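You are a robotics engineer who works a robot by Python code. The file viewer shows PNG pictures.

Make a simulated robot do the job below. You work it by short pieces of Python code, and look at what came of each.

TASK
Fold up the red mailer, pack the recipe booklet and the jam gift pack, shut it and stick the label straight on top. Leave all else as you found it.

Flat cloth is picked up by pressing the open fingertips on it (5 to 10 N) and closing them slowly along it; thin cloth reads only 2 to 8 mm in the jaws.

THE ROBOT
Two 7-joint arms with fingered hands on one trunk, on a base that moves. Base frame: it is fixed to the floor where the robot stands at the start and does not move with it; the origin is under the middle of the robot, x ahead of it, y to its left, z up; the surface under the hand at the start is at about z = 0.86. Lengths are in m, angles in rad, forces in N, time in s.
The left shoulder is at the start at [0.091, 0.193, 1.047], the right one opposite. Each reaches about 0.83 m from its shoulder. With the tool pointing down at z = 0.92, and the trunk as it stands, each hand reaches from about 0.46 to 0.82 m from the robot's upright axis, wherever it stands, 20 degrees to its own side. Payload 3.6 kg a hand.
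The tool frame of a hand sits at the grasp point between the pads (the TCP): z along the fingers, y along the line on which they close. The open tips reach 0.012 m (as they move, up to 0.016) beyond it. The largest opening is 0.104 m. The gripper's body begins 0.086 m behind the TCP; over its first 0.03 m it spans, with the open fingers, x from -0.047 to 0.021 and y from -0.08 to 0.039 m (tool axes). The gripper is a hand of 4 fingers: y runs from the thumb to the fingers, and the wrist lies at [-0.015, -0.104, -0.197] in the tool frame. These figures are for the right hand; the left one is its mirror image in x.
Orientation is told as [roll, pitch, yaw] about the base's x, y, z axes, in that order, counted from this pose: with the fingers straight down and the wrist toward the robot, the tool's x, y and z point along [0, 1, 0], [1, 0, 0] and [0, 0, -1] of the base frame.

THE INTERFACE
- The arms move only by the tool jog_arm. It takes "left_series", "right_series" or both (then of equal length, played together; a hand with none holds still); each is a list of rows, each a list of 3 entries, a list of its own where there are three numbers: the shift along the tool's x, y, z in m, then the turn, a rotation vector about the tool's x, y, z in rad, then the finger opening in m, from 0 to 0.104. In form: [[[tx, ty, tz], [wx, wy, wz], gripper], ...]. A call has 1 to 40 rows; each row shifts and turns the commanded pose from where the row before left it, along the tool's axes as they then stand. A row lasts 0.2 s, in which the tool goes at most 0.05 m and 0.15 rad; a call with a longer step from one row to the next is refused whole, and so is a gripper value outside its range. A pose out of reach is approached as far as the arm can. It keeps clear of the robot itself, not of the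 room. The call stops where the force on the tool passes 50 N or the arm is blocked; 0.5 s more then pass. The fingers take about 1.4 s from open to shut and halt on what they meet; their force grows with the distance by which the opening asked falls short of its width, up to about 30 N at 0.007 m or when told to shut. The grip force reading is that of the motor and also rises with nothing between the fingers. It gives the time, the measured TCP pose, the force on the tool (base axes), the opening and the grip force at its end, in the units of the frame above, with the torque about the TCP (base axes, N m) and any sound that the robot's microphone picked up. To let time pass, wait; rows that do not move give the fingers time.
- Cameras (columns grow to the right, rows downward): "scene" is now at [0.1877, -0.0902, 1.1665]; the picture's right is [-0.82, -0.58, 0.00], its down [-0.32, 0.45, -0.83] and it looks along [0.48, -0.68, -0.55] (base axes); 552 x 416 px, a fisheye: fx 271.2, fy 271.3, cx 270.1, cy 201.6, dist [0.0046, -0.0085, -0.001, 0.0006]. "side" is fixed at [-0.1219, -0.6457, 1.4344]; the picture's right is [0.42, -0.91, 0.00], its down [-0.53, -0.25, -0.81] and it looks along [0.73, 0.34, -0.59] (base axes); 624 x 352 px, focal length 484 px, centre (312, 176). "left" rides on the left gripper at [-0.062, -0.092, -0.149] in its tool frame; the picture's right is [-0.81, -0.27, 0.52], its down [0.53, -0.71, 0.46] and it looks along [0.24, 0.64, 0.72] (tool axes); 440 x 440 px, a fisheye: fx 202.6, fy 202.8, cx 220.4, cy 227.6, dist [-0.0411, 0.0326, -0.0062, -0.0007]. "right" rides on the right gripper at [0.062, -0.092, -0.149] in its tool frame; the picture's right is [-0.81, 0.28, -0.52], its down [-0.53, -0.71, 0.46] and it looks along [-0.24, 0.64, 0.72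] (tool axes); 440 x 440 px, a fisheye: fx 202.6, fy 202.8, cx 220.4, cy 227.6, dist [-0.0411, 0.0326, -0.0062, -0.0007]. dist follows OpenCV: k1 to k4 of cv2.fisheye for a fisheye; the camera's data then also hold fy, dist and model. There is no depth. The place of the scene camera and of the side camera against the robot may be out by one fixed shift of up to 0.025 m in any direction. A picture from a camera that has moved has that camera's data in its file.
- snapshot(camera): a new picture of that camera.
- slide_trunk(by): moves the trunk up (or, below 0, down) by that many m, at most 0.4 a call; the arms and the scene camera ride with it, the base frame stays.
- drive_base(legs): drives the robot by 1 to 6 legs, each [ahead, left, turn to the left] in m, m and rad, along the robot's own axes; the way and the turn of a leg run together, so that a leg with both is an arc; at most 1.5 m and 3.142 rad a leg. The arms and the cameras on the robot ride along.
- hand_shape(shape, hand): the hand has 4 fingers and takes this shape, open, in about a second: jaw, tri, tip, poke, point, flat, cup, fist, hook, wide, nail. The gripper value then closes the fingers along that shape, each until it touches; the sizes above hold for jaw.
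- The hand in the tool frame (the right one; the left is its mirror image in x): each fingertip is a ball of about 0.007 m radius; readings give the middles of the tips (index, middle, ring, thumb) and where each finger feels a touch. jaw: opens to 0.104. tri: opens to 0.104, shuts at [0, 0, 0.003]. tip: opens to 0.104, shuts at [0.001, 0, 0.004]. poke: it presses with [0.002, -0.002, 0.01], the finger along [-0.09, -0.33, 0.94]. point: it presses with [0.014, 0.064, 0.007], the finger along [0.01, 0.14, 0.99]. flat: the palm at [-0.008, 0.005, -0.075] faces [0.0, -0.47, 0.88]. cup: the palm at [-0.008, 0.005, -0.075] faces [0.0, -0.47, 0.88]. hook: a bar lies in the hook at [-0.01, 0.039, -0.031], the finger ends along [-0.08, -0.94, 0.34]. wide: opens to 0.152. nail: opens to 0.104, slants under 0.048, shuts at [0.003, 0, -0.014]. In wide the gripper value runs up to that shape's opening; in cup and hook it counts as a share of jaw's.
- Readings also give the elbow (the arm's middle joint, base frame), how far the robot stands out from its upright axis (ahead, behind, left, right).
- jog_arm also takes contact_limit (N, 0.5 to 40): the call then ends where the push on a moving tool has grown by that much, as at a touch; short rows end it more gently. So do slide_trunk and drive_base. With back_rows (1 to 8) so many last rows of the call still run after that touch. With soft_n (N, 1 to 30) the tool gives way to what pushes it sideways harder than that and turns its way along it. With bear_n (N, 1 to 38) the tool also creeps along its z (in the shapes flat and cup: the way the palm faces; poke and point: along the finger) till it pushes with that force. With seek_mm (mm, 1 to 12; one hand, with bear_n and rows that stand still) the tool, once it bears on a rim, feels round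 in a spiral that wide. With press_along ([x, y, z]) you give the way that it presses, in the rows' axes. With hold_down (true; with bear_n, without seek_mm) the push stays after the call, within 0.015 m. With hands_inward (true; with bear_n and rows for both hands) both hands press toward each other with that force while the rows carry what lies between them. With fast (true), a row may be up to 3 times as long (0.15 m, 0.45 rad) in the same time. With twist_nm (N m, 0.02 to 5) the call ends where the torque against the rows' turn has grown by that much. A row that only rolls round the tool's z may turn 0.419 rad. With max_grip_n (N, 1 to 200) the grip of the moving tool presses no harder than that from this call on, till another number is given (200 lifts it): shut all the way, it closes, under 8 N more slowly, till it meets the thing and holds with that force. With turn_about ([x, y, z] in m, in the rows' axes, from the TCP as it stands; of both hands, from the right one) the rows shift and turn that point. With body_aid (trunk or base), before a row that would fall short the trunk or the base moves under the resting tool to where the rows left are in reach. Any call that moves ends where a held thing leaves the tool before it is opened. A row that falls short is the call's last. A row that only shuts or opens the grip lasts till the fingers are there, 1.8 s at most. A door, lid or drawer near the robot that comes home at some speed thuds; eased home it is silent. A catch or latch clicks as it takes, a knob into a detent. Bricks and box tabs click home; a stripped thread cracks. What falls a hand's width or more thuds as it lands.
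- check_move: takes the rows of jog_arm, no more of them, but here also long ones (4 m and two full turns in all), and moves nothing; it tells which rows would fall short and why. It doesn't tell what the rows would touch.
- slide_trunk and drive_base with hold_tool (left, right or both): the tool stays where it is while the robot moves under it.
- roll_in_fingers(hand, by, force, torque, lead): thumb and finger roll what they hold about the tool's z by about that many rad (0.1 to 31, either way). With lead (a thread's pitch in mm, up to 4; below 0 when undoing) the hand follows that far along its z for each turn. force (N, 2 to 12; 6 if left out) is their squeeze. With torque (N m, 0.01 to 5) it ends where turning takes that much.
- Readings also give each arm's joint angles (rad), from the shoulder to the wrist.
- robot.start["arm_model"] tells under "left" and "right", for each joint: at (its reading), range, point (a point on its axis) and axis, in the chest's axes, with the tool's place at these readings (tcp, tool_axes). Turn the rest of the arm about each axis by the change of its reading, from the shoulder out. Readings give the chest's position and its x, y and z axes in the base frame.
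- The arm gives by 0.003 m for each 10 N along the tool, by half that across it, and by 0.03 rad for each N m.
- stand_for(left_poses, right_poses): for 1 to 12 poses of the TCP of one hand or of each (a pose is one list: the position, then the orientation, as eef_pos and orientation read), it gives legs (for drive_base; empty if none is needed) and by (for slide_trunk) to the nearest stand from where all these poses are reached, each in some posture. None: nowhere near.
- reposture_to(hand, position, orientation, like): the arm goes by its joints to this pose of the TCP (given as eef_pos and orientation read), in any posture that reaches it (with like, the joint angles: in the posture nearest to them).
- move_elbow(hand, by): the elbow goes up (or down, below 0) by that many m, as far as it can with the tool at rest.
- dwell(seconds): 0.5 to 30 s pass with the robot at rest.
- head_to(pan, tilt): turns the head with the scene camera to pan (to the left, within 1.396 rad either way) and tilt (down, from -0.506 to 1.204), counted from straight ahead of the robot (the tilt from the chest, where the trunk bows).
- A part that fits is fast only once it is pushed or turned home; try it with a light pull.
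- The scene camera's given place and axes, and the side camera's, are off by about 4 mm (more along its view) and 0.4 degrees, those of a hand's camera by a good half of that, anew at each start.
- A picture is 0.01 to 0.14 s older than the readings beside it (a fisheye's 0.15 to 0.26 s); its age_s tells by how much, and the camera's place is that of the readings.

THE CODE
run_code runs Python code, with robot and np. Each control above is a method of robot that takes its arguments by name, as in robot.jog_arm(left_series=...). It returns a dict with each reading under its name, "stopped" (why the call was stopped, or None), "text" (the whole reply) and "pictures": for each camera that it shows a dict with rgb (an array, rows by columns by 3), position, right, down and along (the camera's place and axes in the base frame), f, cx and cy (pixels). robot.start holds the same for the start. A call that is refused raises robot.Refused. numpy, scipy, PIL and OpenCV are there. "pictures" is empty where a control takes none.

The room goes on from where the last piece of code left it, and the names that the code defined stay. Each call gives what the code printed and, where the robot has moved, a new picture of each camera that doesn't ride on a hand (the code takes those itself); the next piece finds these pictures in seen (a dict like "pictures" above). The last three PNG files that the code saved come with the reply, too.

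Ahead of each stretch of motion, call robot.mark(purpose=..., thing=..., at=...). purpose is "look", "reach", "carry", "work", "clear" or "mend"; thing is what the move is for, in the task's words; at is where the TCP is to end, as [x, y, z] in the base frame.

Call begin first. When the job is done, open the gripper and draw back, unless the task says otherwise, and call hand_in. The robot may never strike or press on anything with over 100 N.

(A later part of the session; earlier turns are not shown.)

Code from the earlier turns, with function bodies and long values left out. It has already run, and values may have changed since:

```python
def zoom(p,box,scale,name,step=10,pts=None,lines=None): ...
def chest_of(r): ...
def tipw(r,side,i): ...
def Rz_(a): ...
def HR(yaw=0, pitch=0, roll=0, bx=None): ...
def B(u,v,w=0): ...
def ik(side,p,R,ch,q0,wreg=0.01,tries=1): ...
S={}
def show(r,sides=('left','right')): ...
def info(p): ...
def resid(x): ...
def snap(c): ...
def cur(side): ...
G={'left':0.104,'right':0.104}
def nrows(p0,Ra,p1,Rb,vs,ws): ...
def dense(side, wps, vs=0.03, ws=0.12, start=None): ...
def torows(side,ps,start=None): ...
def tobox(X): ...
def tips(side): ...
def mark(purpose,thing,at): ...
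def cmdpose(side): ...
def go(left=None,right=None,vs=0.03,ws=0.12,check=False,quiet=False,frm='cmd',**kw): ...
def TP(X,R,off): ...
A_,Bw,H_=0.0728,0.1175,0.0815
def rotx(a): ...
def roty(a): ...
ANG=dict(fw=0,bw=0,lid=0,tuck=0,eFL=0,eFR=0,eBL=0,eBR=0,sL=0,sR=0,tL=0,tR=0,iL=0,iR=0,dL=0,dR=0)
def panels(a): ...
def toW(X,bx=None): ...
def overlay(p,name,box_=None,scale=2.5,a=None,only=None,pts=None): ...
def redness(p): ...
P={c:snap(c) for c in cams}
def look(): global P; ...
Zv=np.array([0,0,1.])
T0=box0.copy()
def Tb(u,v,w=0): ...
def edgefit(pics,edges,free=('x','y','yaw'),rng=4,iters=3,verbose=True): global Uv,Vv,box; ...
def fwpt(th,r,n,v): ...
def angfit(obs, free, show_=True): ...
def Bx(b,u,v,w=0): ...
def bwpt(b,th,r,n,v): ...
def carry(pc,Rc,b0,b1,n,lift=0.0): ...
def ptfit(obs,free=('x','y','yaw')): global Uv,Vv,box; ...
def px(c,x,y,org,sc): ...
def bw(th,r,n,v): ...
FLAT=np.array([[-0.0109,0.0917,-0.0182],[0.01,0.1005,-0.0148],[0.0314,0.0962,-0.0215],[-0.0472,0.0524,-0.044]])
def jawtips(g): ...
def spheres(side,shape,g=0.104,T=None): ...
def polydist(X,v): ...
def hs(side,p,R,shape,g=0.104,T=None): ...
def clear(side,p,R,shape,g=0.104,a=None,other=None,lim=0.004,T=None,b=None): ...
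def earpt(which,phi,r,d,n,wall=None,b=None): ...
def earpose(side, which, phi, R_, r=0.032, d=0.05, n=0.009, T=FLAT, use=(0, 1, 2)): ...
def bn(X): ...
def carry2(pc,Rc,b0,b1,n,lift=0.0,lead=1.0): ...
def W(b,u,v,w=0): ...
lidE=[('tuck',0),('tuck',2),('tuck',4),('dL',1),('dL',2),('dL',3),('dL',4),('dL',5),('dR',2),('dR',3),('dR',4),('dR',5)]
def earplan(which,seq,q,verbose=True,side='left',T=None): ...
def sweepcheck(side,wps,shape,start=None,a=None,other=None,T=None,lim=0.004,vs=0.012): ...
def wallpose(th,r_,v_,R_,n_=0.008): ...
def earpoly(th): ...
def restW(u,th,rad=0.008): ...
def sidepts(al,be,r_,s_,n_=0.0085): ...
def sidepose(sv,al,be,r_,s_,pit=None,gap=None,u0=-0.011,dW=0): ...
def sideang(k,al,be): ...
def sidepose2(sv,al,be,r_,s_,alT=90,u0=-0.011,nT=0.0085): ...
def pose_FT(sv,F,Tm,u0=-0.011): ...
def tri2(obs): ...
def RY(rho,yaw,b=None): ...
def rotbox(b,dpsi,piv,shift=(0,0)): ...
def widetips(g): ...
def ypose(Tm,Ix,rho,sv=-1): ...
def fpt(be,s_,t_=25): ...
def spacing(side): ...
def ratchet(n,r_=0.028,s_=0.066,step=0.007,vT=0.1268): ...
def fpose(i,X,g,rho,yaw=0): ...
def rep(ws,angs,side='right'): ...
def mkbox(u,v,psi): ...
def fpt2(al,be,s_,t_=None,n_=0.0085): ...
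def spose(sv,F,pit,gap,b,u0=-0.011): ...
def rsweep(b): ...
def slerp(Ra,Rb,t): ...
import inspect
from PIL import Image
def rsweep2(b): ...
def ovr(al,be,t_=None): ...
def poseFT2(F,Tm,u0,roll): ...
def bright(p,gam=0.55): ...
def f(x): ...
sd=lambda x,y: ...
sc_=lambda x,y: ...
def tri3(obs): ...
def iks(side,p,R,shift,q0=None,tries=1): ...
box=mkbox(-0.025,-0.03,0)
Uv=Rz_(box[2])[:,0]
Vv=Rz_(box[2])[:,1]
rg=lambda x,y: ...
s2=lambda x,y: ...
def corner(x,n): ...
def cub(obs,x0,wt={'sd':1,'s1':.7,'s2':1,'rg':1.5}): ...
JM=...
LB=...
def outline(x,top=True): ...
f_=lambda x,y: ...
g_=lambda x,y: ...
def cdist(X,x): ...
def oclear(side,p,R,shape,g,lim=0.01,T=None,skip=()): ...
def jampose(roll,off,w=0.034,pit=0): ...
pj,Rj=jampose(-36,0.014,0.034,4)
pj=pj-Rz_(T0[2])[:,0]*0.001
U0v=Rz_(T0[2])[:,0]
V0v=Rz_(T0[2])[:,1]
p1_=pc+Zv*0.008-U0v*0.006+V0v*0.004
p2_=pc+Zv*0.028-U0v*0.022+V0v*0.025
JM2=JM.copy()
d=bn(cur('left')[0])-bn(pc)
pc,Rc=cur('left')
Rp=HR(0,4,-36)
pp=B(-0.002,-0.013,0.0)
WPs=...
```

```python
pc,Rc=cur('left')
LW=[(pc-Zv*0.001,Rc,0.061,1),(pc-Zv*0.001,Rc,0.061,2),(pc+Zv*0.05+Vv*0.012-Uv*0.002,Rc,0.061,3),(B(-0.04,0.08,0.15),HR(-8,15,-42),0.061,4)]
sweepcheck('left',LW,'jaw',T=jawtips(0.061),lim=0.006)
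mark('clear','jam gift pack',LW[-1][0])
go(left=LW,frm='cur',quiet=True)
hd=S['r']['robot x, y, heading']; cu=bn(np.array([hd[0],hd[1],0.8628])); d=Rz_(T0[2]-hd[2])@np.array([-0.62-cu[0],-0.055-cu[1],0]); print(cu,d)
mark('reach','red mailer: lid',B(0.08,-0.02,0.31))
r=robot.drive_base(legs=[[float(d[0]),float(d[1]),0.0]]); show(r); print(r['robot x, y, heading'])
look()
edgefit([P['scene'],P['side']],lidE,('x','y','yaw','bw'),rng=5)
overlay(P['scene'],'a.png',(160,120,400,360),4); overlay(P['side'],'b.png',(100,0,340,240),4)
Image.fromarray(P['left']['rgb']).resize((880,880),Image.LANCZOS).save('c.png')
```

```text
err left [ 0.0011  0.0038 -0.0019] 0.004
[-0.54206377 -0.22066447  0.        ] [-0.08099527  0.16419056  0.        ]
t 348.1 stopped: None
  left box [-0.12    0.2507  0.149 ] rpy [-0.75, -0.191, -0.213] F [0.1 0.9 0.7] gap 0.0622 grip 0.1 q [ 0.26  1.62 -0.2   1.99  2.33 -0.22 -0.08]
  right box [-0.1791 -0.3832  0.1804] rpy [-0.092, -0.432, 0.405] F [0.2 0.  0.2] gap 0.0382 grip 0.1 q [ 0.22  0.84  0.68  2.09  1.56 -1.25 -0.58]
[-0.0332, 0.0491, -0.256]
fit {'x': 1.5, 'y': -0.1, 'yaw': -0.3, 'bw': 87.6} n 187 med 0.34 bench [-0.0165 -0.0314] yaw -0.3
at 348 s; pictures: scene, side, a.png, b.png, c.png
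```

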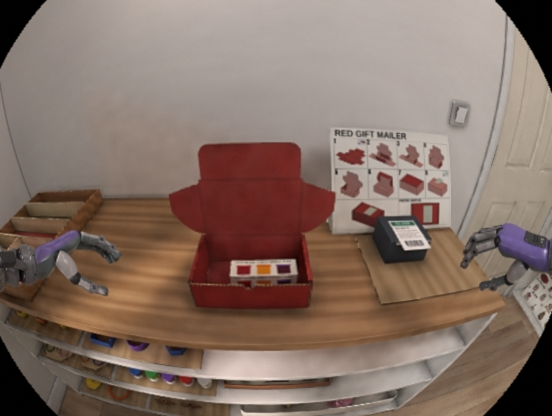

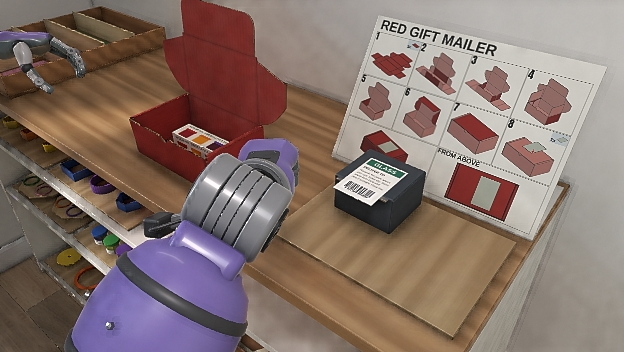

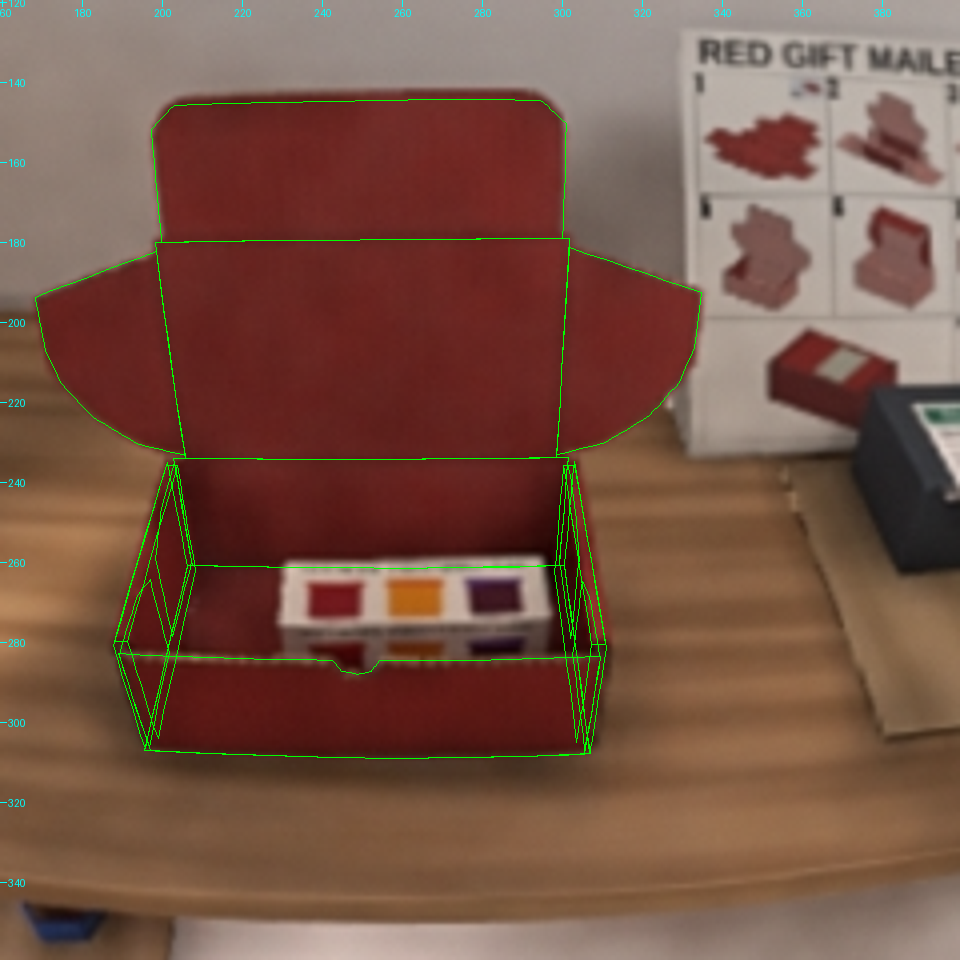

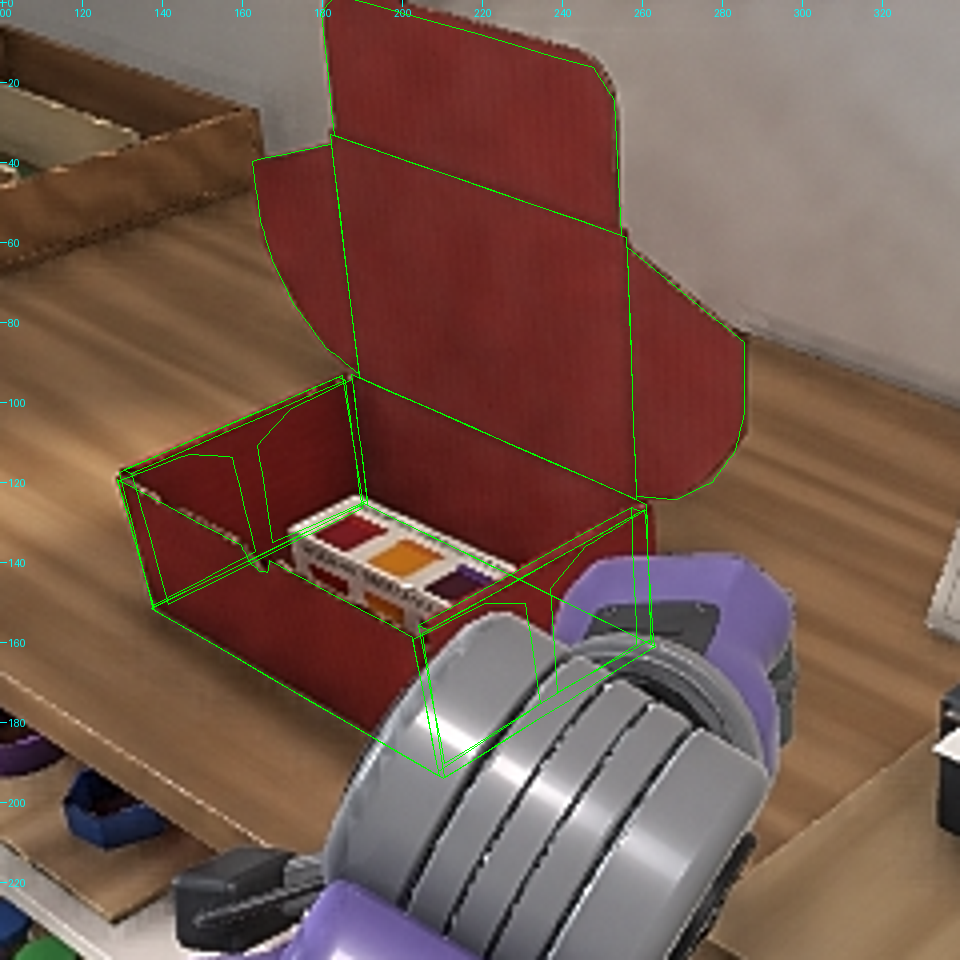

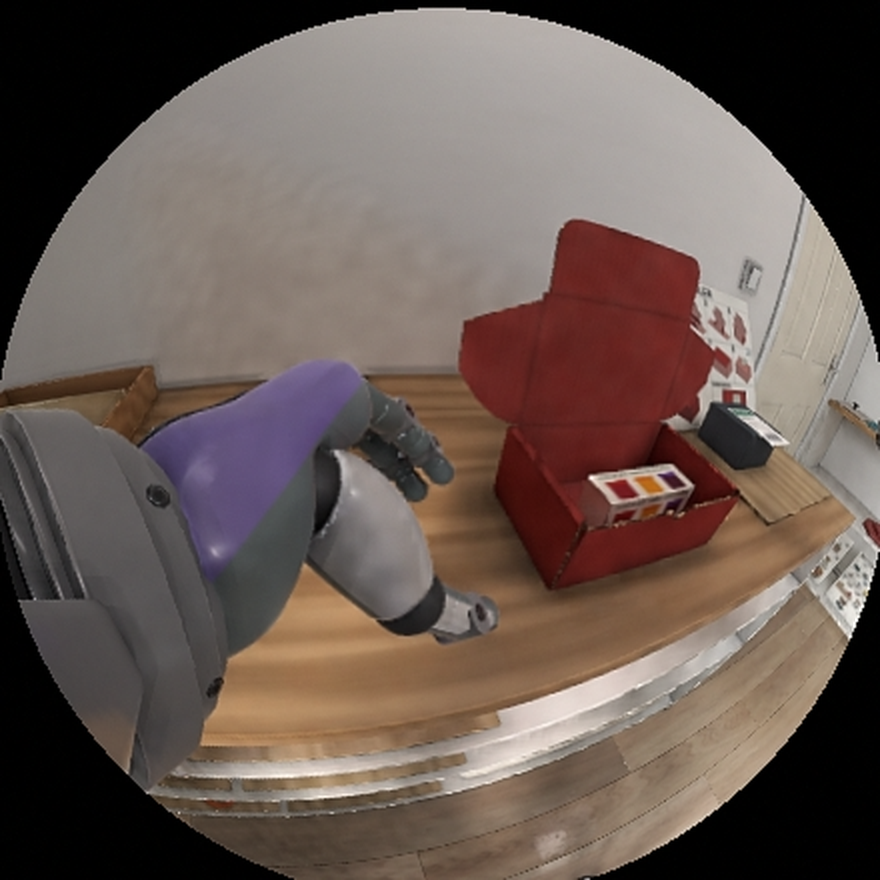

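```python
overlay(P['left'],'a.png',(220,95,380,305),5.5)
Image.fromarray(P['right']['rgb']).resize((880,880),Image.LANCZOS).save('c.png')
zoom(P['left'],(220,95,380,305),5.5,'b.png')
print(lidE)
```

```text
[('tuck', 0), ('tuck', 2), ('tuck', 4), ('dL', 1), ('dL', 2), ('dL', 3), ('dL', 4), ('dL', 5), ('dR', 2), ('dR', 3), ('dR', 4), ('dR', 5)]
at 348 s; pictures: a.png, c.png, b.png
```

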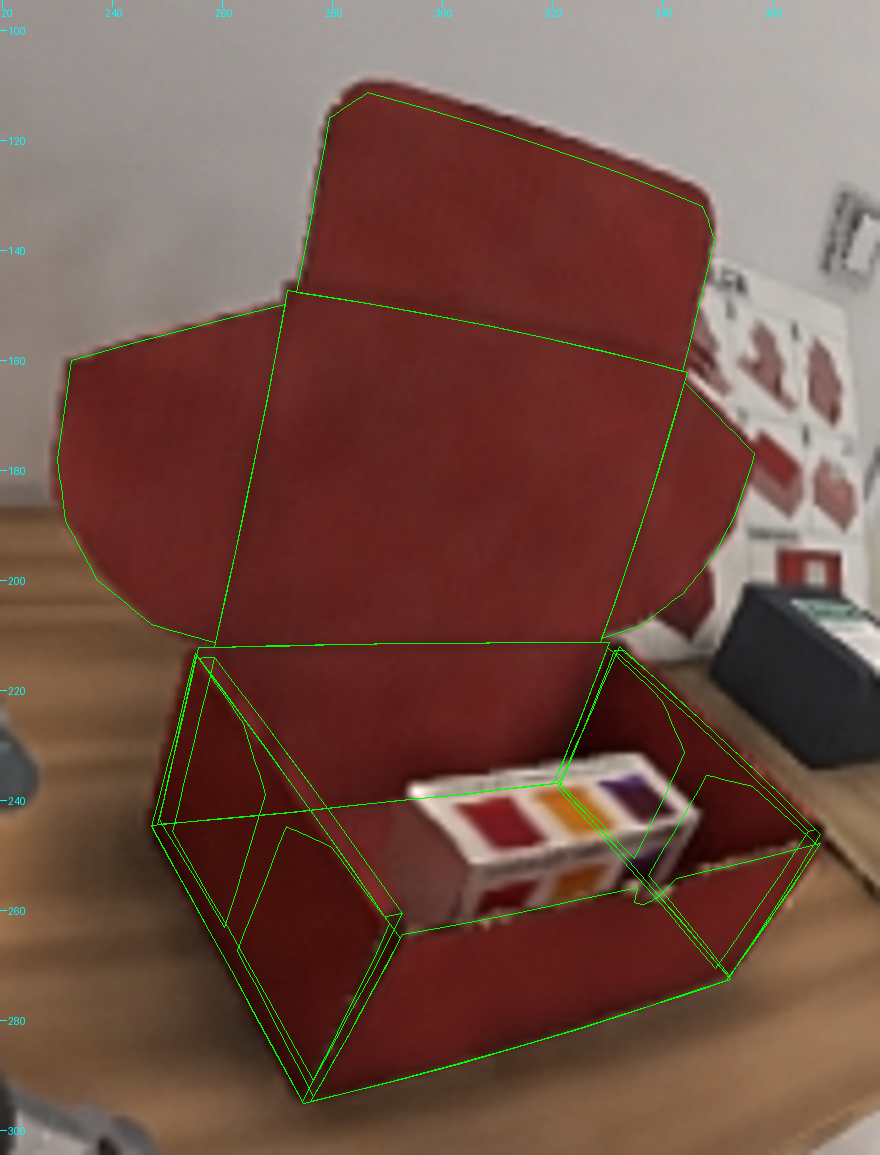

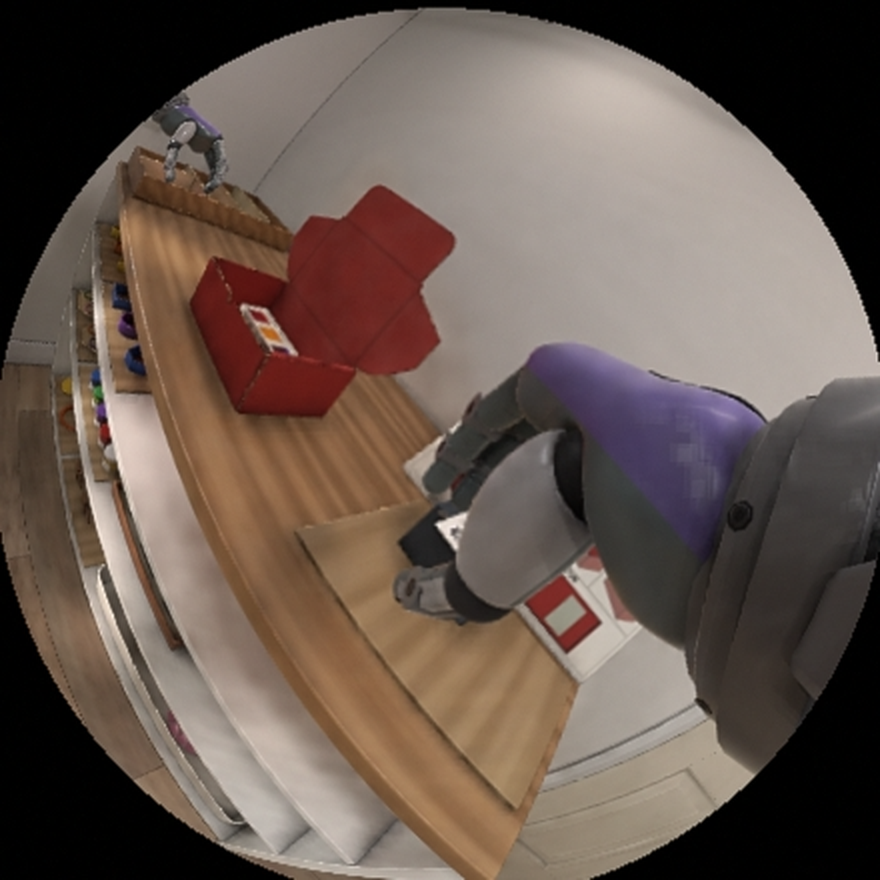

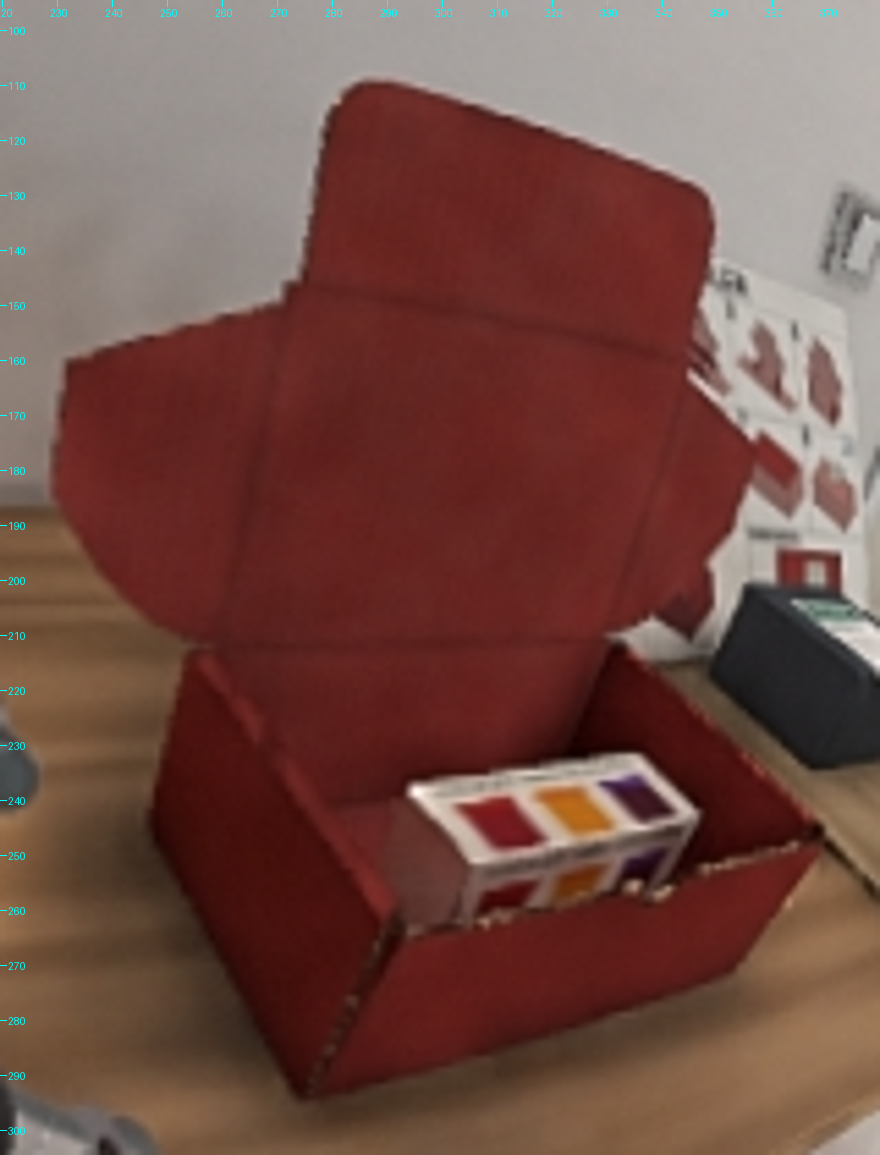

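```python
src=inspect.getsource(panels)
src=src.replace("(.137,-.1075),(.137,.1075)","(.141,-.1075),(.141,.1075)").replace("ch(Tl,(.137,0)","ch(Tl,(.141,0)").replace("(.074,-.09),(.074,.09)","(.075,-.09),(.075,.09)").replace("(.132,0)","(.134,0)")
exec(src,globals())
edgefit([P['scene'],P['side'],P['left'],P['right']],lidE,('x','y','yaw','bw'),rng=4)
LL,LT=0.141,0.075
f_t=np.array([0,0.755,0.656]); f_t/=np.linalg.norm(f_t); n_t=np.array([0,-f_t[2],f_t[1]]); MT=np.array([[1,0,0],f_t,n_t]).T
def flatpose(side,X,f,n):
    # X: middle fingertip (box frame); f: finger direction; n: way the palm faces (box frame)
    f=np.array(f,float); f/=np.linalg.norm(f); n=np.array(n,float); n-=f*(n@f); n/=np.linalg.norm(n)
    R_=Rz_(box[2])@np.array([np.cross(f,n),f,n]).T@MT.T
    off=FLAT[1]*[1 if side=='left' else -1,1,1]
    return B(*X)-R_@off,R_
def hinge(): return np.array([A_+0.083*np.cos(np.radians(ANG['bw'])),0,0.083*np.sin(np.radians(ANG['bw']))])
def dirv(a): a=np.radians(a); return np.array([-np.sin(a),0,np.cos(a)])   # a: from the vertical toward the robot
def lidang(th): return {'lid':th+90-ANG['bw']}
def tuckpose(th,ph,yaw,dn,ell=0.022,v=-0.01,side='right'):
    C=hinge()+LL*dirv(th); t=dirv(th+ph); o=dirv(th+ph-90)   # o: outward normal of the tuck
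    y=np.radians(yaw); d=np.radians(dn)
    n=-dirv(-dn)*1.0; fu=np.array([np.cos(d),0,-np.sin(d)]); f=fu*np.cos(y)+np.array([0,1,0])*np.sin(y)
    if th+ph<90-dn: X=C+LT*t-n*0.009+fu*ell
    else: X=C+(LT-ell)*t+o*0.0085
    return flatpose(side,X+[0,v,0],f,n)
th0=ANG['bw']-90
TK=[(0,-12),(15,-12),(30,-10),(45,-8),(60,-4),(75,0),(92,6),(102,12),(110,16)]
TW=[tuckpose(th0,ph,28,dn)+(0.104,) for ph,dn in TK]
q=np.array(S['r']['right_joint angles']); CH=chest_of(S['r'])
for (p_,R_,g_),(ph,dn) in zip(TW,TK):
    q,e,er,m,pts=ik('right',p_,R_,CH,q); print(ph,tobox(p_).round(3),q.round(2),round(e,4),round(m,2),clear('right',p_,R_,'flat',a={'tuck':ph},lim=0.008))
```

```text
fit {'x': 0.7, 'y': 0.1, 'yaw': -0.2, 'bw': 87.9} n 360 med 0.38 bench [-0.0159 -0.0311] yaw -0.4
0 [ 0.058 -0.032  0.224] [ 0.97  0.03 -0.27  1.74  0.4  -0.72 -0.24] 0.0 0.43 tuck:index -2
15 [ 0.038 -0.032  0.222] [ 0.95  0.13 -0.37  1.83  0.33 -0.71 -0.05] 0.0 0.54 tuck:index -2
30 [ 0.017 -0.032  0.216] [ 0.93  0.19 -0.42  1.91  0.28 -0.76  0.07] 0.0 0.6 tuck:index -2
45 [-0.001 -0.032  0.206] [ 0.9   0.24 -0.46  1.98  0.25 -0.8   0.15] 0.0 0.54 tuck:index -2
60 [-0.019 -0.032  0.193] [ 0.88  0.27 -0.48  2.03  0.25 -0.88  0.22] 0.0 0.48 tuck:index -2
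75 [-0.032 -0.032  0.178] [ 0.87  0.3  -0.51  2.06  0.26 -0.93  0.28] 0.0 0.46 tuck:index -2
92 [-0.043 -0.032  0.162] [ 0.89  0.32 -0.53  2.07  0.3  -1.02  0.34] 0.0 0.45 tuck:index -2
102 [-0.05  -0.032  0.161] [ 0.95  0.34 -0.55  2.07  0.37 -1.13  0.4 ] 0.0 0.45 tuck:middle -0
110 [-0.054 -0.032  0.159] [ 1.    0.37 -0.58  2.05  0.42 -1.19  0.46] 0.0 0.46 tuck:middle -0
at 348 s; pictures: none, as the robot has not moved
```

```python
def flappose(side,th,ps,al,ell=0.038,u=0.098,dn=8,off=0.0):
    sv=1 if side=='left' else -1; e=dirv(th); m=dirv(th+90); Vs=np.array([0,sv,0.]); a=np.radians(al); s=np.radians(ps)
    H=hinge()+u*e+0.1075*Vs; t=np.cos(s)*Vs+np.sin(s)*m; o=np.sin(s)*Vs-np.cos(s)*m
    d=np.radians(dn); fu=np.array([np.cos(d),0,-np.sin(d)])
    f=np.cos(a)*fu-np.sin(a)*Vs; n=-np.sin(a)*fu-np.cos(a)*Vs
    if ps<90-al:
        fh=f-e*(f@e); fh/=np.linalg.norm(fh); X=H+0.073*t-n*(0.0095+off)+fh*ell
    else: X=H+(0.073-ell)*t+o*(0.0085+off)
    return flatpose(side,X,f,n)
th0=ANG['bw']-90
FK=[(th0,0,35,0.092,5),(th0,18,33,0.092,5),(th0,36,30,0.092,5),(th0,54,27,0.093,5),(th0,72,24,0.095,6),(th0,86,22,0.098,8),(th0,97,22,0.10,8),(12,97,22,0.10,12),(26,97,22,0.10,16),(40,96,22,0.10,20),(53,95,22,0.10,24)]
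CH=chest_of(S['r']); FW={}
for side in ('left','right'):
    q=np.array(S['r'][side+'_joint angles']); FW[side]=[]
    for th,ps,al,u,dn in FK:
        p_,R_=flappose(side,th,ps,al,u=u,dn=dn); FW[side].append((p_,R_,0.104))
        q,e,er,m,pts=ik(side,p_,R_,CH,q); print(side,round(th),ps,tobox(p_).round(3),q.round(2),round(e,4),round(m,2),clear(side,p_,R_,'flat',a={'tuck':42,'dL':ps,'dR':ps,**lidang(th)},lim=0.008),oclear(side,p_,R_,'flat',0.104,0.02,skip=('jam',)))
```

```text
left -2 0 [0.019 0.141 0.192] [ 0.97  0.7  -0.39  1.4   2.06 -0.68  0.41] 0.0 0.8 dL:middle 2 
left -2 18 [-0.003  0.136  0.193] [ 0.84  0.68 -0.27  1.55  1.88 -0.65  0.55] 0.0 0.96 dL:middle 2 
left -2 36 [-0.021  0.122  0.193] [ 0.75  0.7  -0.25  1.71  1.71 -0.55  0.73] 0.0 0.8 dL:middle 2 
left -2 54 [-0.034  0.103  0.195] [ 0.69  0.68 -0.25  1.84  1.45 -0.48  0.98] 0.0 0.67 dL:middle 1 
left -2 72 [-0.042  0.083  0.199] [ 0.64  0.57 -0.19  1.95  1.12 -0.56  1.22] 0.0 0.57 dL:index -2 
left -2 86 [-0.043  0.072  0.205] [ 0.64  0.5  -0.17  2.    0.94 -0.66  1.36] 0.0 0.51 dL:middle -0 
left -2 97 [-0.044  0.065  0.207] [ 0.64  0.48 -0.17  2.02  0.91 -0.68  1.38] 0.0 0.5 dL:middle -0 
left 12 97 [-0.066  0.065  0.202] [ 0.59  0.48 -0.13  2.11  0.87 -0.77  1.46] 0.0 0.41 dL:middle -0 
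left 26 97 [-0.084  0.065  0.192] [ 0.54  0.48 -0.11  2.17  0.85 -0.84  1.52] 0.0 0.35 dL:index -1 
left 40 96 [-0.097  0.066  0.177] [ 0.5   0.49 -0.1   2.2   0.84 -0.89  1.56] 0.0 0.31 dL:index -1 
left 53 95 [-0.104  0.066  0.161] [ 0.48  0.49 -0.09  2.2   0.85 -0.93  1.59] 0.0 0.31 dL:index -2; sL:ring 6; tL:ring 6; iL:ring 7 
right -2 0 [ 0.019 -0.141  0.192] [ 0.9   0.3  -0.01  1.48  1.47 -0.94  0.61] 0.0 0.7 dR:middle 2 
right -2 18 [-0.003 -0.136  0.193] [ 0.81  0.32 -0.02  1.63  1.41 -0.88  0.71] 0.0 0.72 dR:middle 2 
right -2 36 [-0.021 -0.122  0.193] [ 0.73  0.32 -0.05  1.77  1.28 -0.81  0.84] 0.0 0.72 dR:middle 2 
right -2 54 [-0.034 -0.103  0.195] [ 0.67  0.29 -0.08  1.88  1.11 -0.76  0.99] 0.0 0.63 dR:middle 1 
right -2 72 [-0.042 -0.083  0.199] [ 0.64  0.25 -0.12  1.97  0.9  -0.76  1.16] 0.0 0.54 dR:index -2 
right -2 86 [-0.043 -0.072  0.205] [ 0.65  0.24 -0.16  2.02  0.75 -0.8   1.31] 0.0 0.49 dR:middle -0 
right -2 97 [-0.044 -0.065  0.207] [ 0.66  0.26 -0.2   2.03  0.71 -0.78  1.37] 0.0 0.49 dR:middle -0 
right 12 97 [-0.066 -0.065  0.202] [ 0.62  0.28 -0.2   2.12  0.67 -0.86  1.48] 0.0 0.4 dR:middle -0 
right 26 97 [-0.084 -0.065  0.192] [ 0.58  0.3  -0.21  2.18  0.64 -0.92  1.55] 0.0 0.33 dR:index -1 
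right 40 96 [-0.097 -0.066  0.177] [ 0.55  0.32 -0.21  2.21  0.64 -0.96  1.6 ] 0.0 0.3 dR:index -1 
right 53 95 [-0.104 -0.066  0.161] [ 0.53  0.33 -0.21  2.21  0.64 -1.    1.64] 0.0 0.3 dR:index -2; sR:ring 6; tR:ring 6; iR:ring 7
at 348 s; pictures: none, as the robot has not moved
```

```python
TK=[(0,-14),(15,-14),(30,-12),(45,-9),(60,-5),(75,0),(92,6),(102,12),(110,16)]
TW=[tuckpose(th0,ph,16,dn,ell=0.024,v=-0.015)+(0.104,) for ph,dn in TK]
pre=(TW[0][0]+Zv*0.014,TW[0][1],0.104)
mark('reach','red mailer: tuck flap',pre[0])
r=robot.hand_shape(shape='flat',hand='right'); S['r']=r; G['right']=0.104
r=robot.hand_shape(shape='flat',hand='left'); S['r']=r; G['left']=0.104
print(r['right_fingertips'],r['left_fingertips'])
Lpre=flappose('left',th0,0,35,u=0.092,dn=5,off=0.022)+(0.104,)
Lmid=(Lpre[0]-Uv*0.05+Vv*0.025,Lpre[1],0.104)
Rmid=(pre[0]-Uv*0.085-Vv*0.07+Zv*0.012,pre[1],0.104)
RW=[Rmid,pre]; LW=[Lmid,Lpre]
sweepcheck('right',RW,'flat',lim=0.008); sweepcheck('left',LW,'flat',lim=0.008)
go(right=RW,left=LW,vs=0.04,ws=0.14,frm='cur')
look()
overlay(P['right'],'a.png',(80,60,340,320),4,only=['lid','tuck','dL','dR'],pts=[tipw(S['r'],'right',i) for i in range(4)])
overlay(P['left'],'b.png',(120,60,380,320),4,only=['lid','tuck','dL','dR'],pts=[tipw(S['r'],'left',i) for i in range(4)])
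```

```text
[[0.012, 0.0968, -0.025], [-0.0109, 0.1055, -0.0191], [-0.033, 0.0975, -0.0237], [0.0415, 0.057, -0.0467]] [[-0.0111, 0.092, -0.02], [0.0094, 0.1041, -0.0174], [0.0318, 0.0933, -0.0185], [-0.0473, 0.0532, -0.0449]]
t 353.5 stopped: None
  left box [0.0332 0.1586 0.1898] rpy [-1.561, 0.086, -0.152] F [0.4 0.3 0.1] gap 0.0961 grip 0.1 q [ 1.03  0.72 -0.44  1.29  2.17 -0.72  0.31]
  right box [ 0.0623 -0.0213  0.238 ] rpy [-0.111, -0.948, 0.108] F [0.4 0.3 0.2] gap 0.0 grip 0.1 q [ 1.06  0.15 -0.58  1.76 -0.2  -0.74  0.53]
  | left joints allow a turn about the tool's z of: [1.047, -1.571]
  | right joints allow a turn about the tool's z of: [0.698, -1.047]
   err left [ 0.0021 -0.0007 -0.0009] 0.002
   err right [0.0033 0.0023 0.0015] 0.003
at 354 s; pictures: scene, side, a.png, b.png
```

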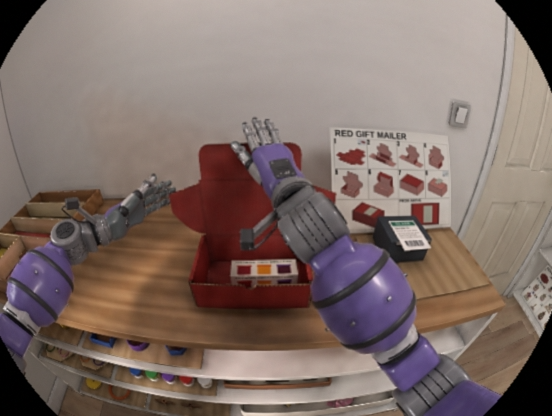

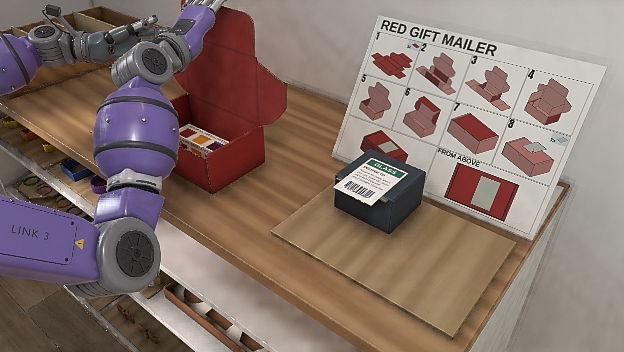

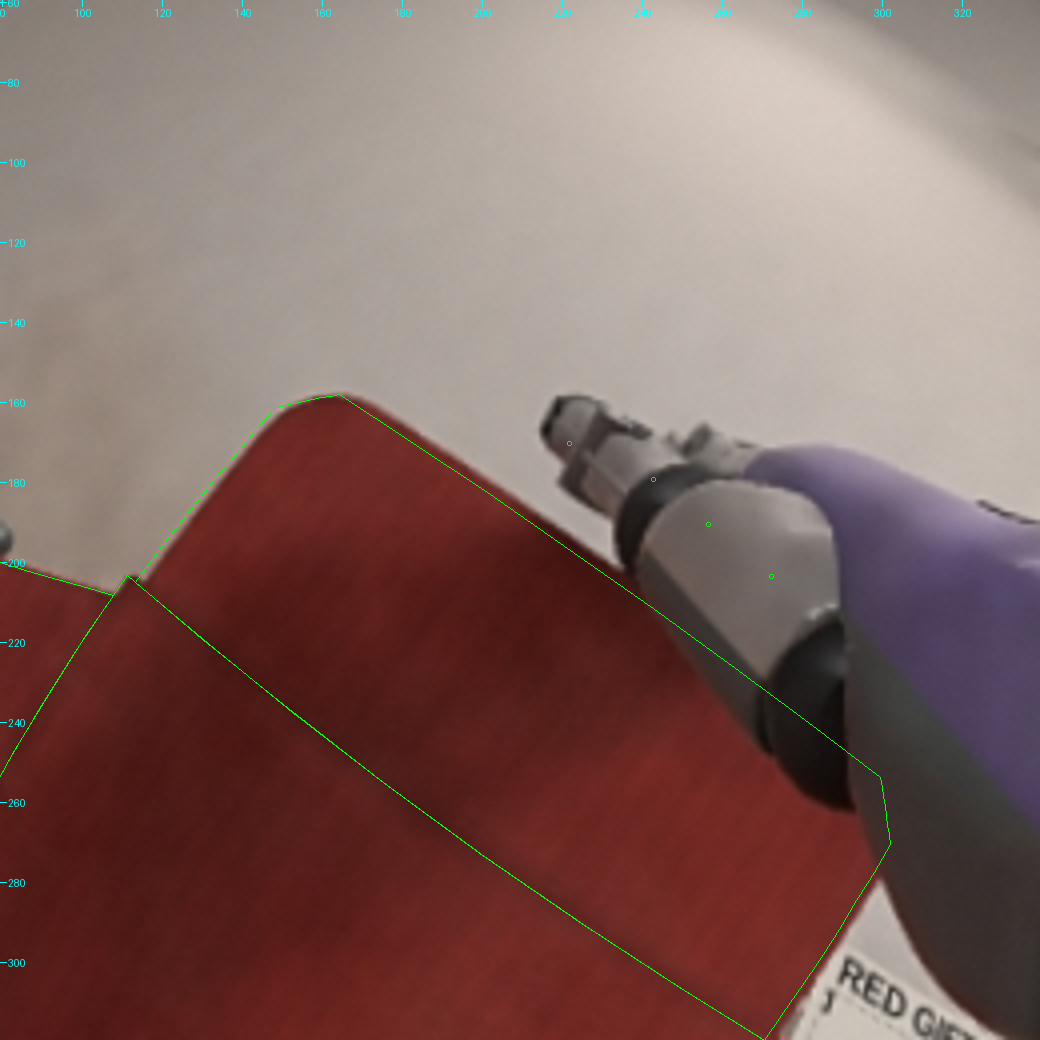

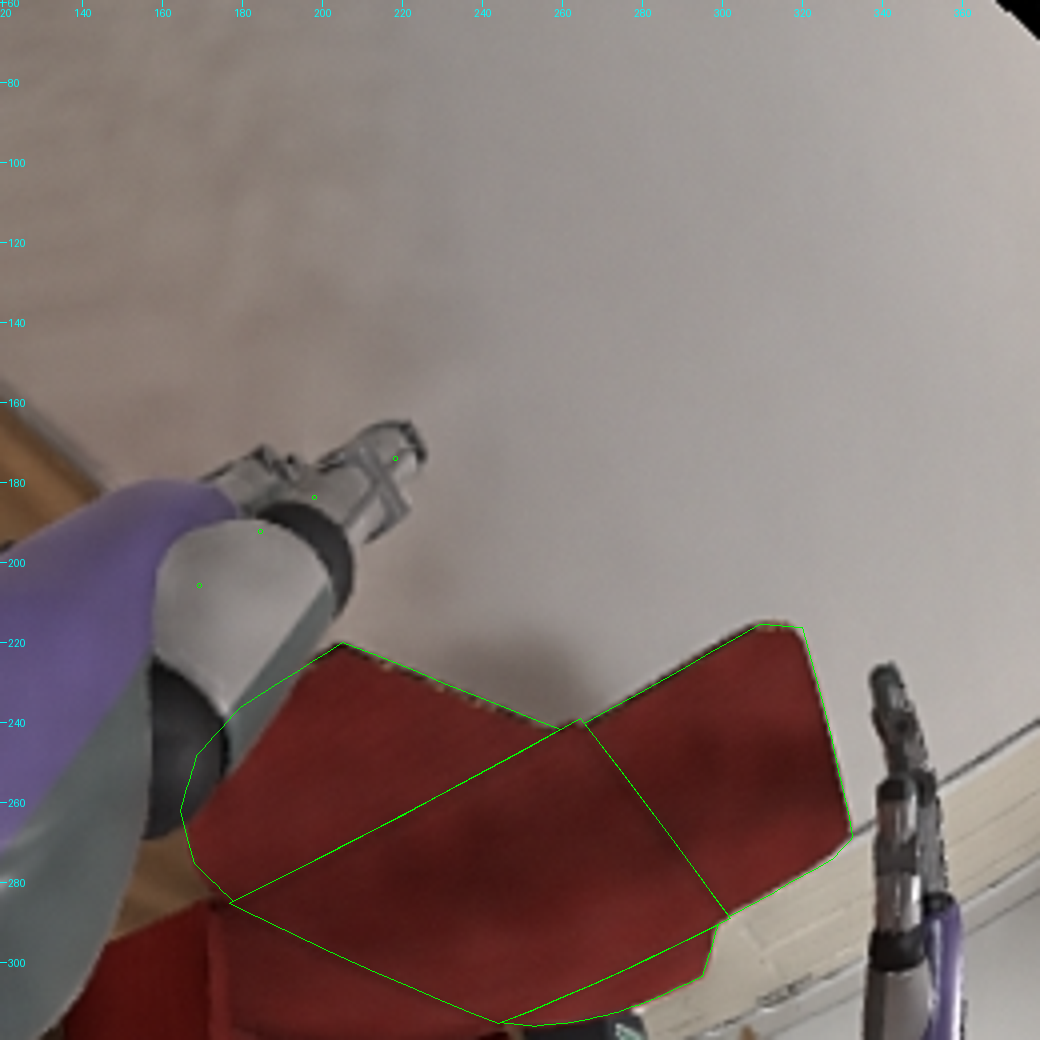

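```python
FT={s:np.array(S['r'][s+'_fingertips']) for s in ('left','right')}
for s in FT: print(s,FT[s].tolist(),((FT[s]-FLAT[1])@n_t).round(4))
def flatpose(side,X,f,n):
    f=np.array(f,float); f/=np.linalg.norm(f); n=np.array(n,float); n-=f*(n@f); n/=np.linalg.norm(n)
    R_=Rz_(box[2])@np.array([np.cross(f,n),f,n]).T@MT.T
    return B(*X)-R_@FT[side][1],R_
TW=[tuckpose(th0,ph,16,dn,ell=0.026,v=-0.015)+(0.104,) for ph,dn in TK]
mark('work','red mailer: crease the tuck flap',TW[-1][0])
go(right=[(TW[0][0]+Zv*0.001-Uv*0.002,TW[0][1],0.104,2)]+[w+(1,) for w in TW[1:5]],frm='cur')
print(tips('right'))
look()
def ovl(a,only=('lid','tuck','dL','dR','base','fw')):
    aa=dict(ANG); aa.update(a)
    overlay(P['left'],'a.png',(140,140,400,400),3.8,a=aa,only=only,pts=[tipw(S['r'],'right',i) for i in range(4)])
    overlay(P['side'],'b.png',(100,0,340,240),4,a=aa,only=only)
    overlay(P['right'],'c.png',(60,100,340,380),3.5,a=aa,only=only,pts=[tipw(S['r'],'left',i) for i in range(4)])
ovl({'tuck':60})
```

```text
left [[-0.0112, 0.0961, -0.0247], [0.0109, 0.1058, -0.0198], [0.0333, 0.0968, -0.0236], [-0.0411, 0.0579, -0.0465]] [-0.0046 -0.0073 -0.0042  0.004 ]
right [[0.0125, 0.0977, -0.0253], [-0.0109, 0.1055, -0.0191], [-0.033, 0.0975, -0.0237], [0.0415, 0.057, -0.0467]] [-0.0061 -0.0065 -0.0048  0.0045]
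t 355.3 stopped: None
  left box [0.0332 0.1587 0.1899] rpy [-1.561, 0.086, -0.152] F [-0.4  0.6 -0.4] gap 0.0961 grip 0.1 q [ 1.03  0.72 -0.44  1.29  2.17 -0.72  0.31]
  right box [-0.0171 -0.0275  0.1849] rpy [-0.035, -0.799, 0.046] F [0.1 0.2 0.4] gap 0.0 grip 0.0 q [ 0.88  0.23 -0.63  2.04 -0.18 -0.97  0.56]
  | right joints allow a turn about the tool's z of: [0.873, -5.236]
   err right [ 0.0004 -0.0044 -0.0008] 0.002
[[ 2.700e-02  2.000e-04  2.722e-01]
 [ 4.290e-02 -1.950e-02  2.741e-01]
 [ 4.040e-02 -4.330e-02  2.721e-01]
 [-2.290e-02  1.590e-02  2.573e-01]]
at 355 s; pictures: scene, side, a.png, b.png, c.png
```

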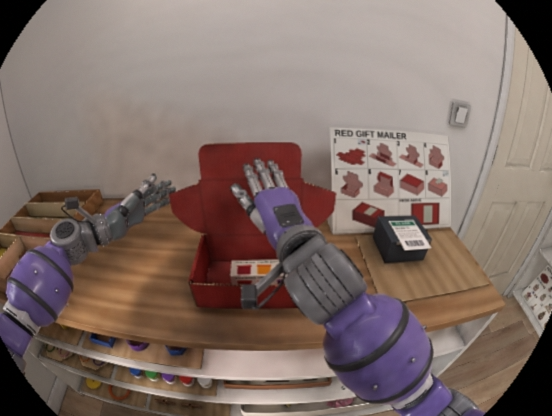

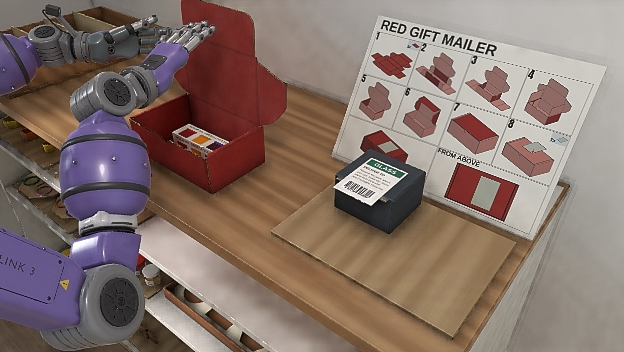

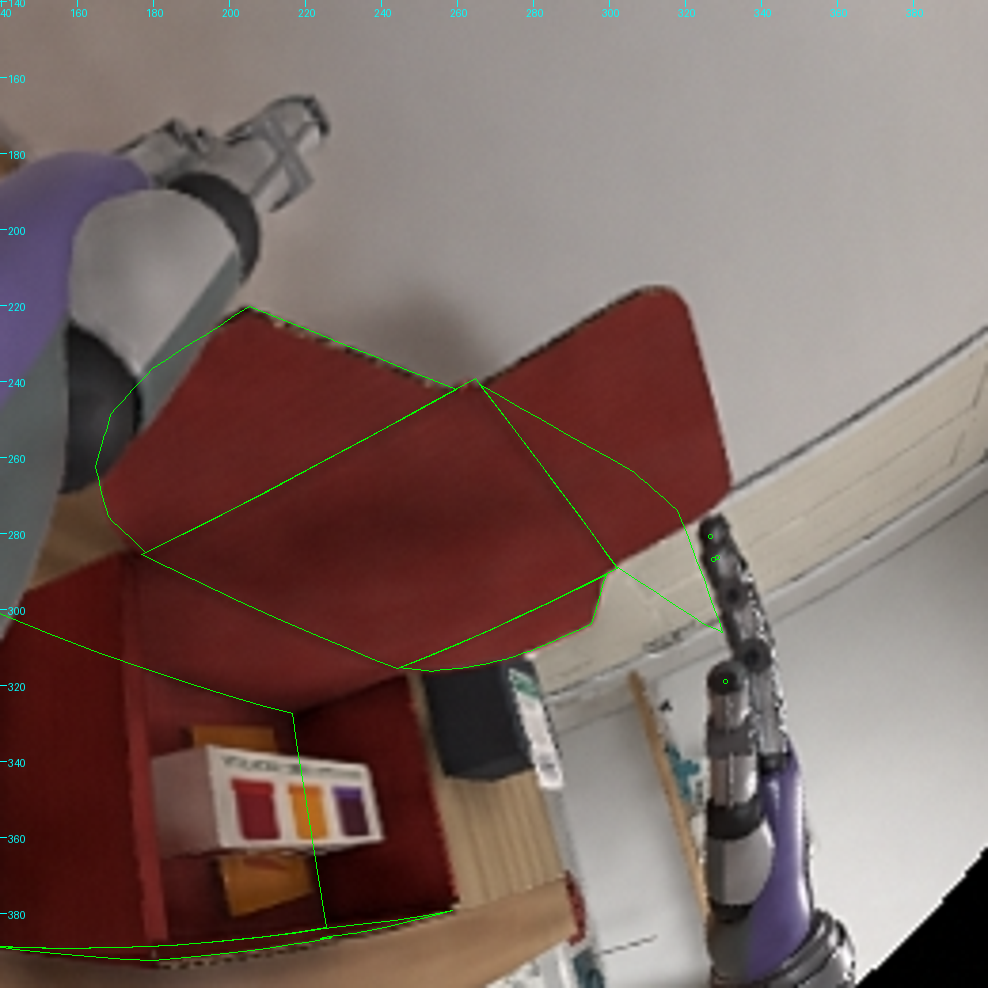

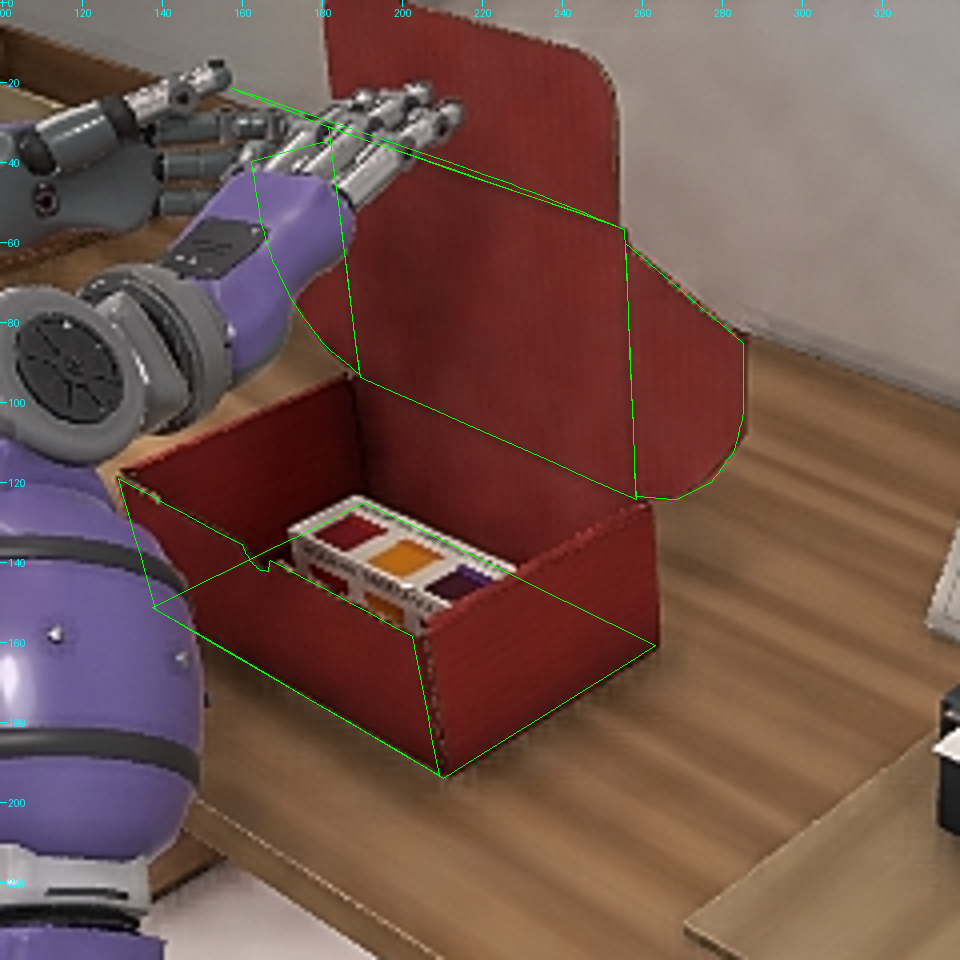

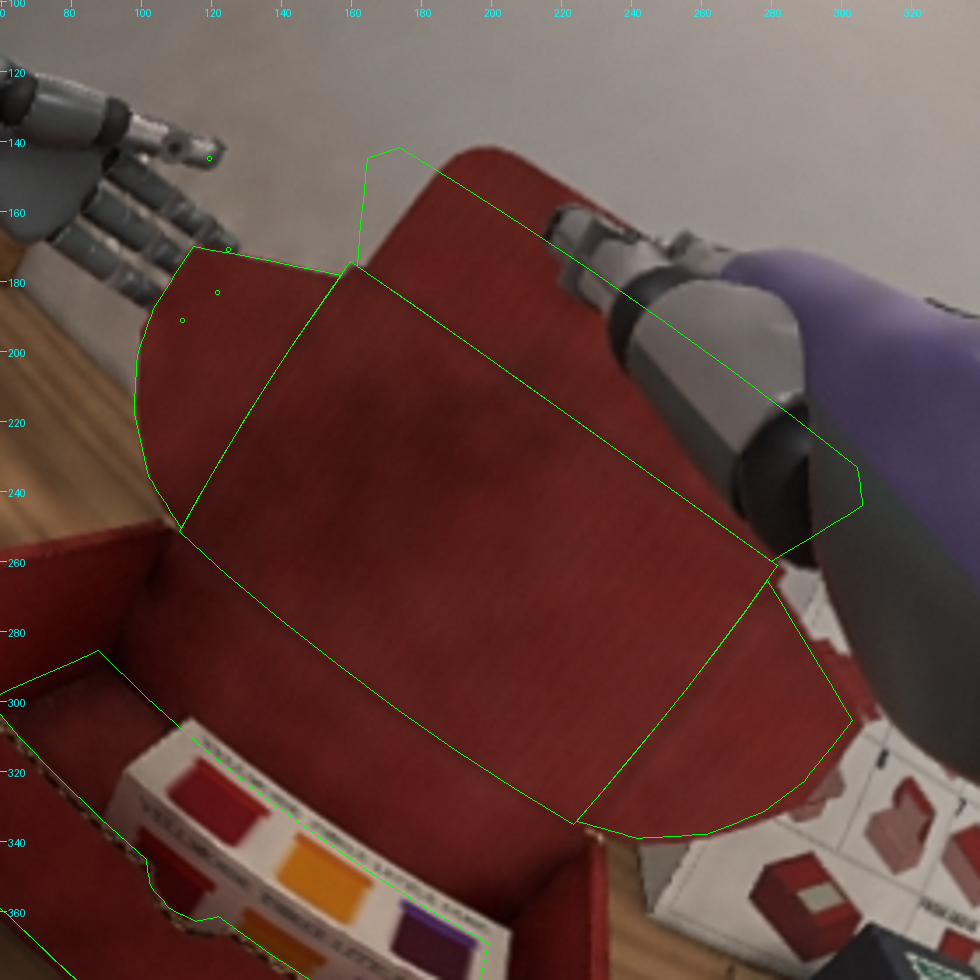

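```python
TK=[(0,20),(20,16),(40,8),(60,1),(78,0),(92,6),(102,12),(110,16)]
TW=[tuckpose(th0,ph,12,dn,ell=0.032,v=-0.015)+(0.104,) for ph,dn in TK]
up1=(TW[0][0]+Zv*0.026-Uv*0.05,slerp(cur('right')[1],TW[0][1],0.6),0.104); up2=(TW[0][0]+Zv*0.02-Uv*0.008,TW[0][1],0.104)
sweepcheck('right',[up1,up2],'flat',T=FT['right']*[-1,1,1],lim=0.006)
mark('mend','red mailer: crease the tuck flap',TW[0][0])
go(right=[up1,up2,TW[0]+(2,)],quiet=True)
print(tips('right'),S['r'].get('right_touch'),S['r']['right_wrist_force'])
mark('work','red mailer: crease the tuck flap',TW[-1][0])
go(right=[(TW[1][0]-Zv*0.002,TW[1][1],0.104,2),(TW[2][0]-Zv*0.001,TW[2][1],0.104,2)])
print(tips('right'))
look(); ovl({'tuck':40})
```

```text
err right [ 0.0007 -0.0002 -0.003 ] 0.003
[[ 0.1037  0.0056  0.2979]
 [ 0.1175 -0.0152  0.2933]
 [ 0.1129 -0.0387  0.2932]
 [ 0.0533  0.0248  0.305 ]] None [0.3, 0.1, 0.0]
t 358.8 stopped: None
  left box [0.0305 0.1595 0.1908] rpy [-1.561, 0.086, -0.152] F [-0.6 -0.2 -0.3] gap 0.0961 grip 0.1 q [ 1.03  0.72 -0.44  1.28  2.17 -0.72  0.31]
  right box [-0.011  -0.0168  0.2192] rpy [0.037, -0.6, -0.067] F [-0.9 -0.3  9.1] gap 0.0 grip 0.0 q [ 1.27  0.32 -0.84  1.99  0.05 -1.34  0.83]
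  | right_touch: [[0.0119, 0.0833, -0.0344], [-0.0103, 0.0793, -0.0369], [-0.0321, 0.0756, -0.04], -]
  | right joints allow a turn about the tool's z of: [1.571, -4.014]
   err right [0.0001 0.0015 0.0061] 0.022
[[ 0.0521  0.0063  0.2981]
 [ 0.0671 -0.0127  0.2967]
 [ 0.0611 -0.0364  0.2955]
 [ 0.001   0.026   0.2912]]
at 359 s; pictures: scene, side, a.png, b.png, c.png
```

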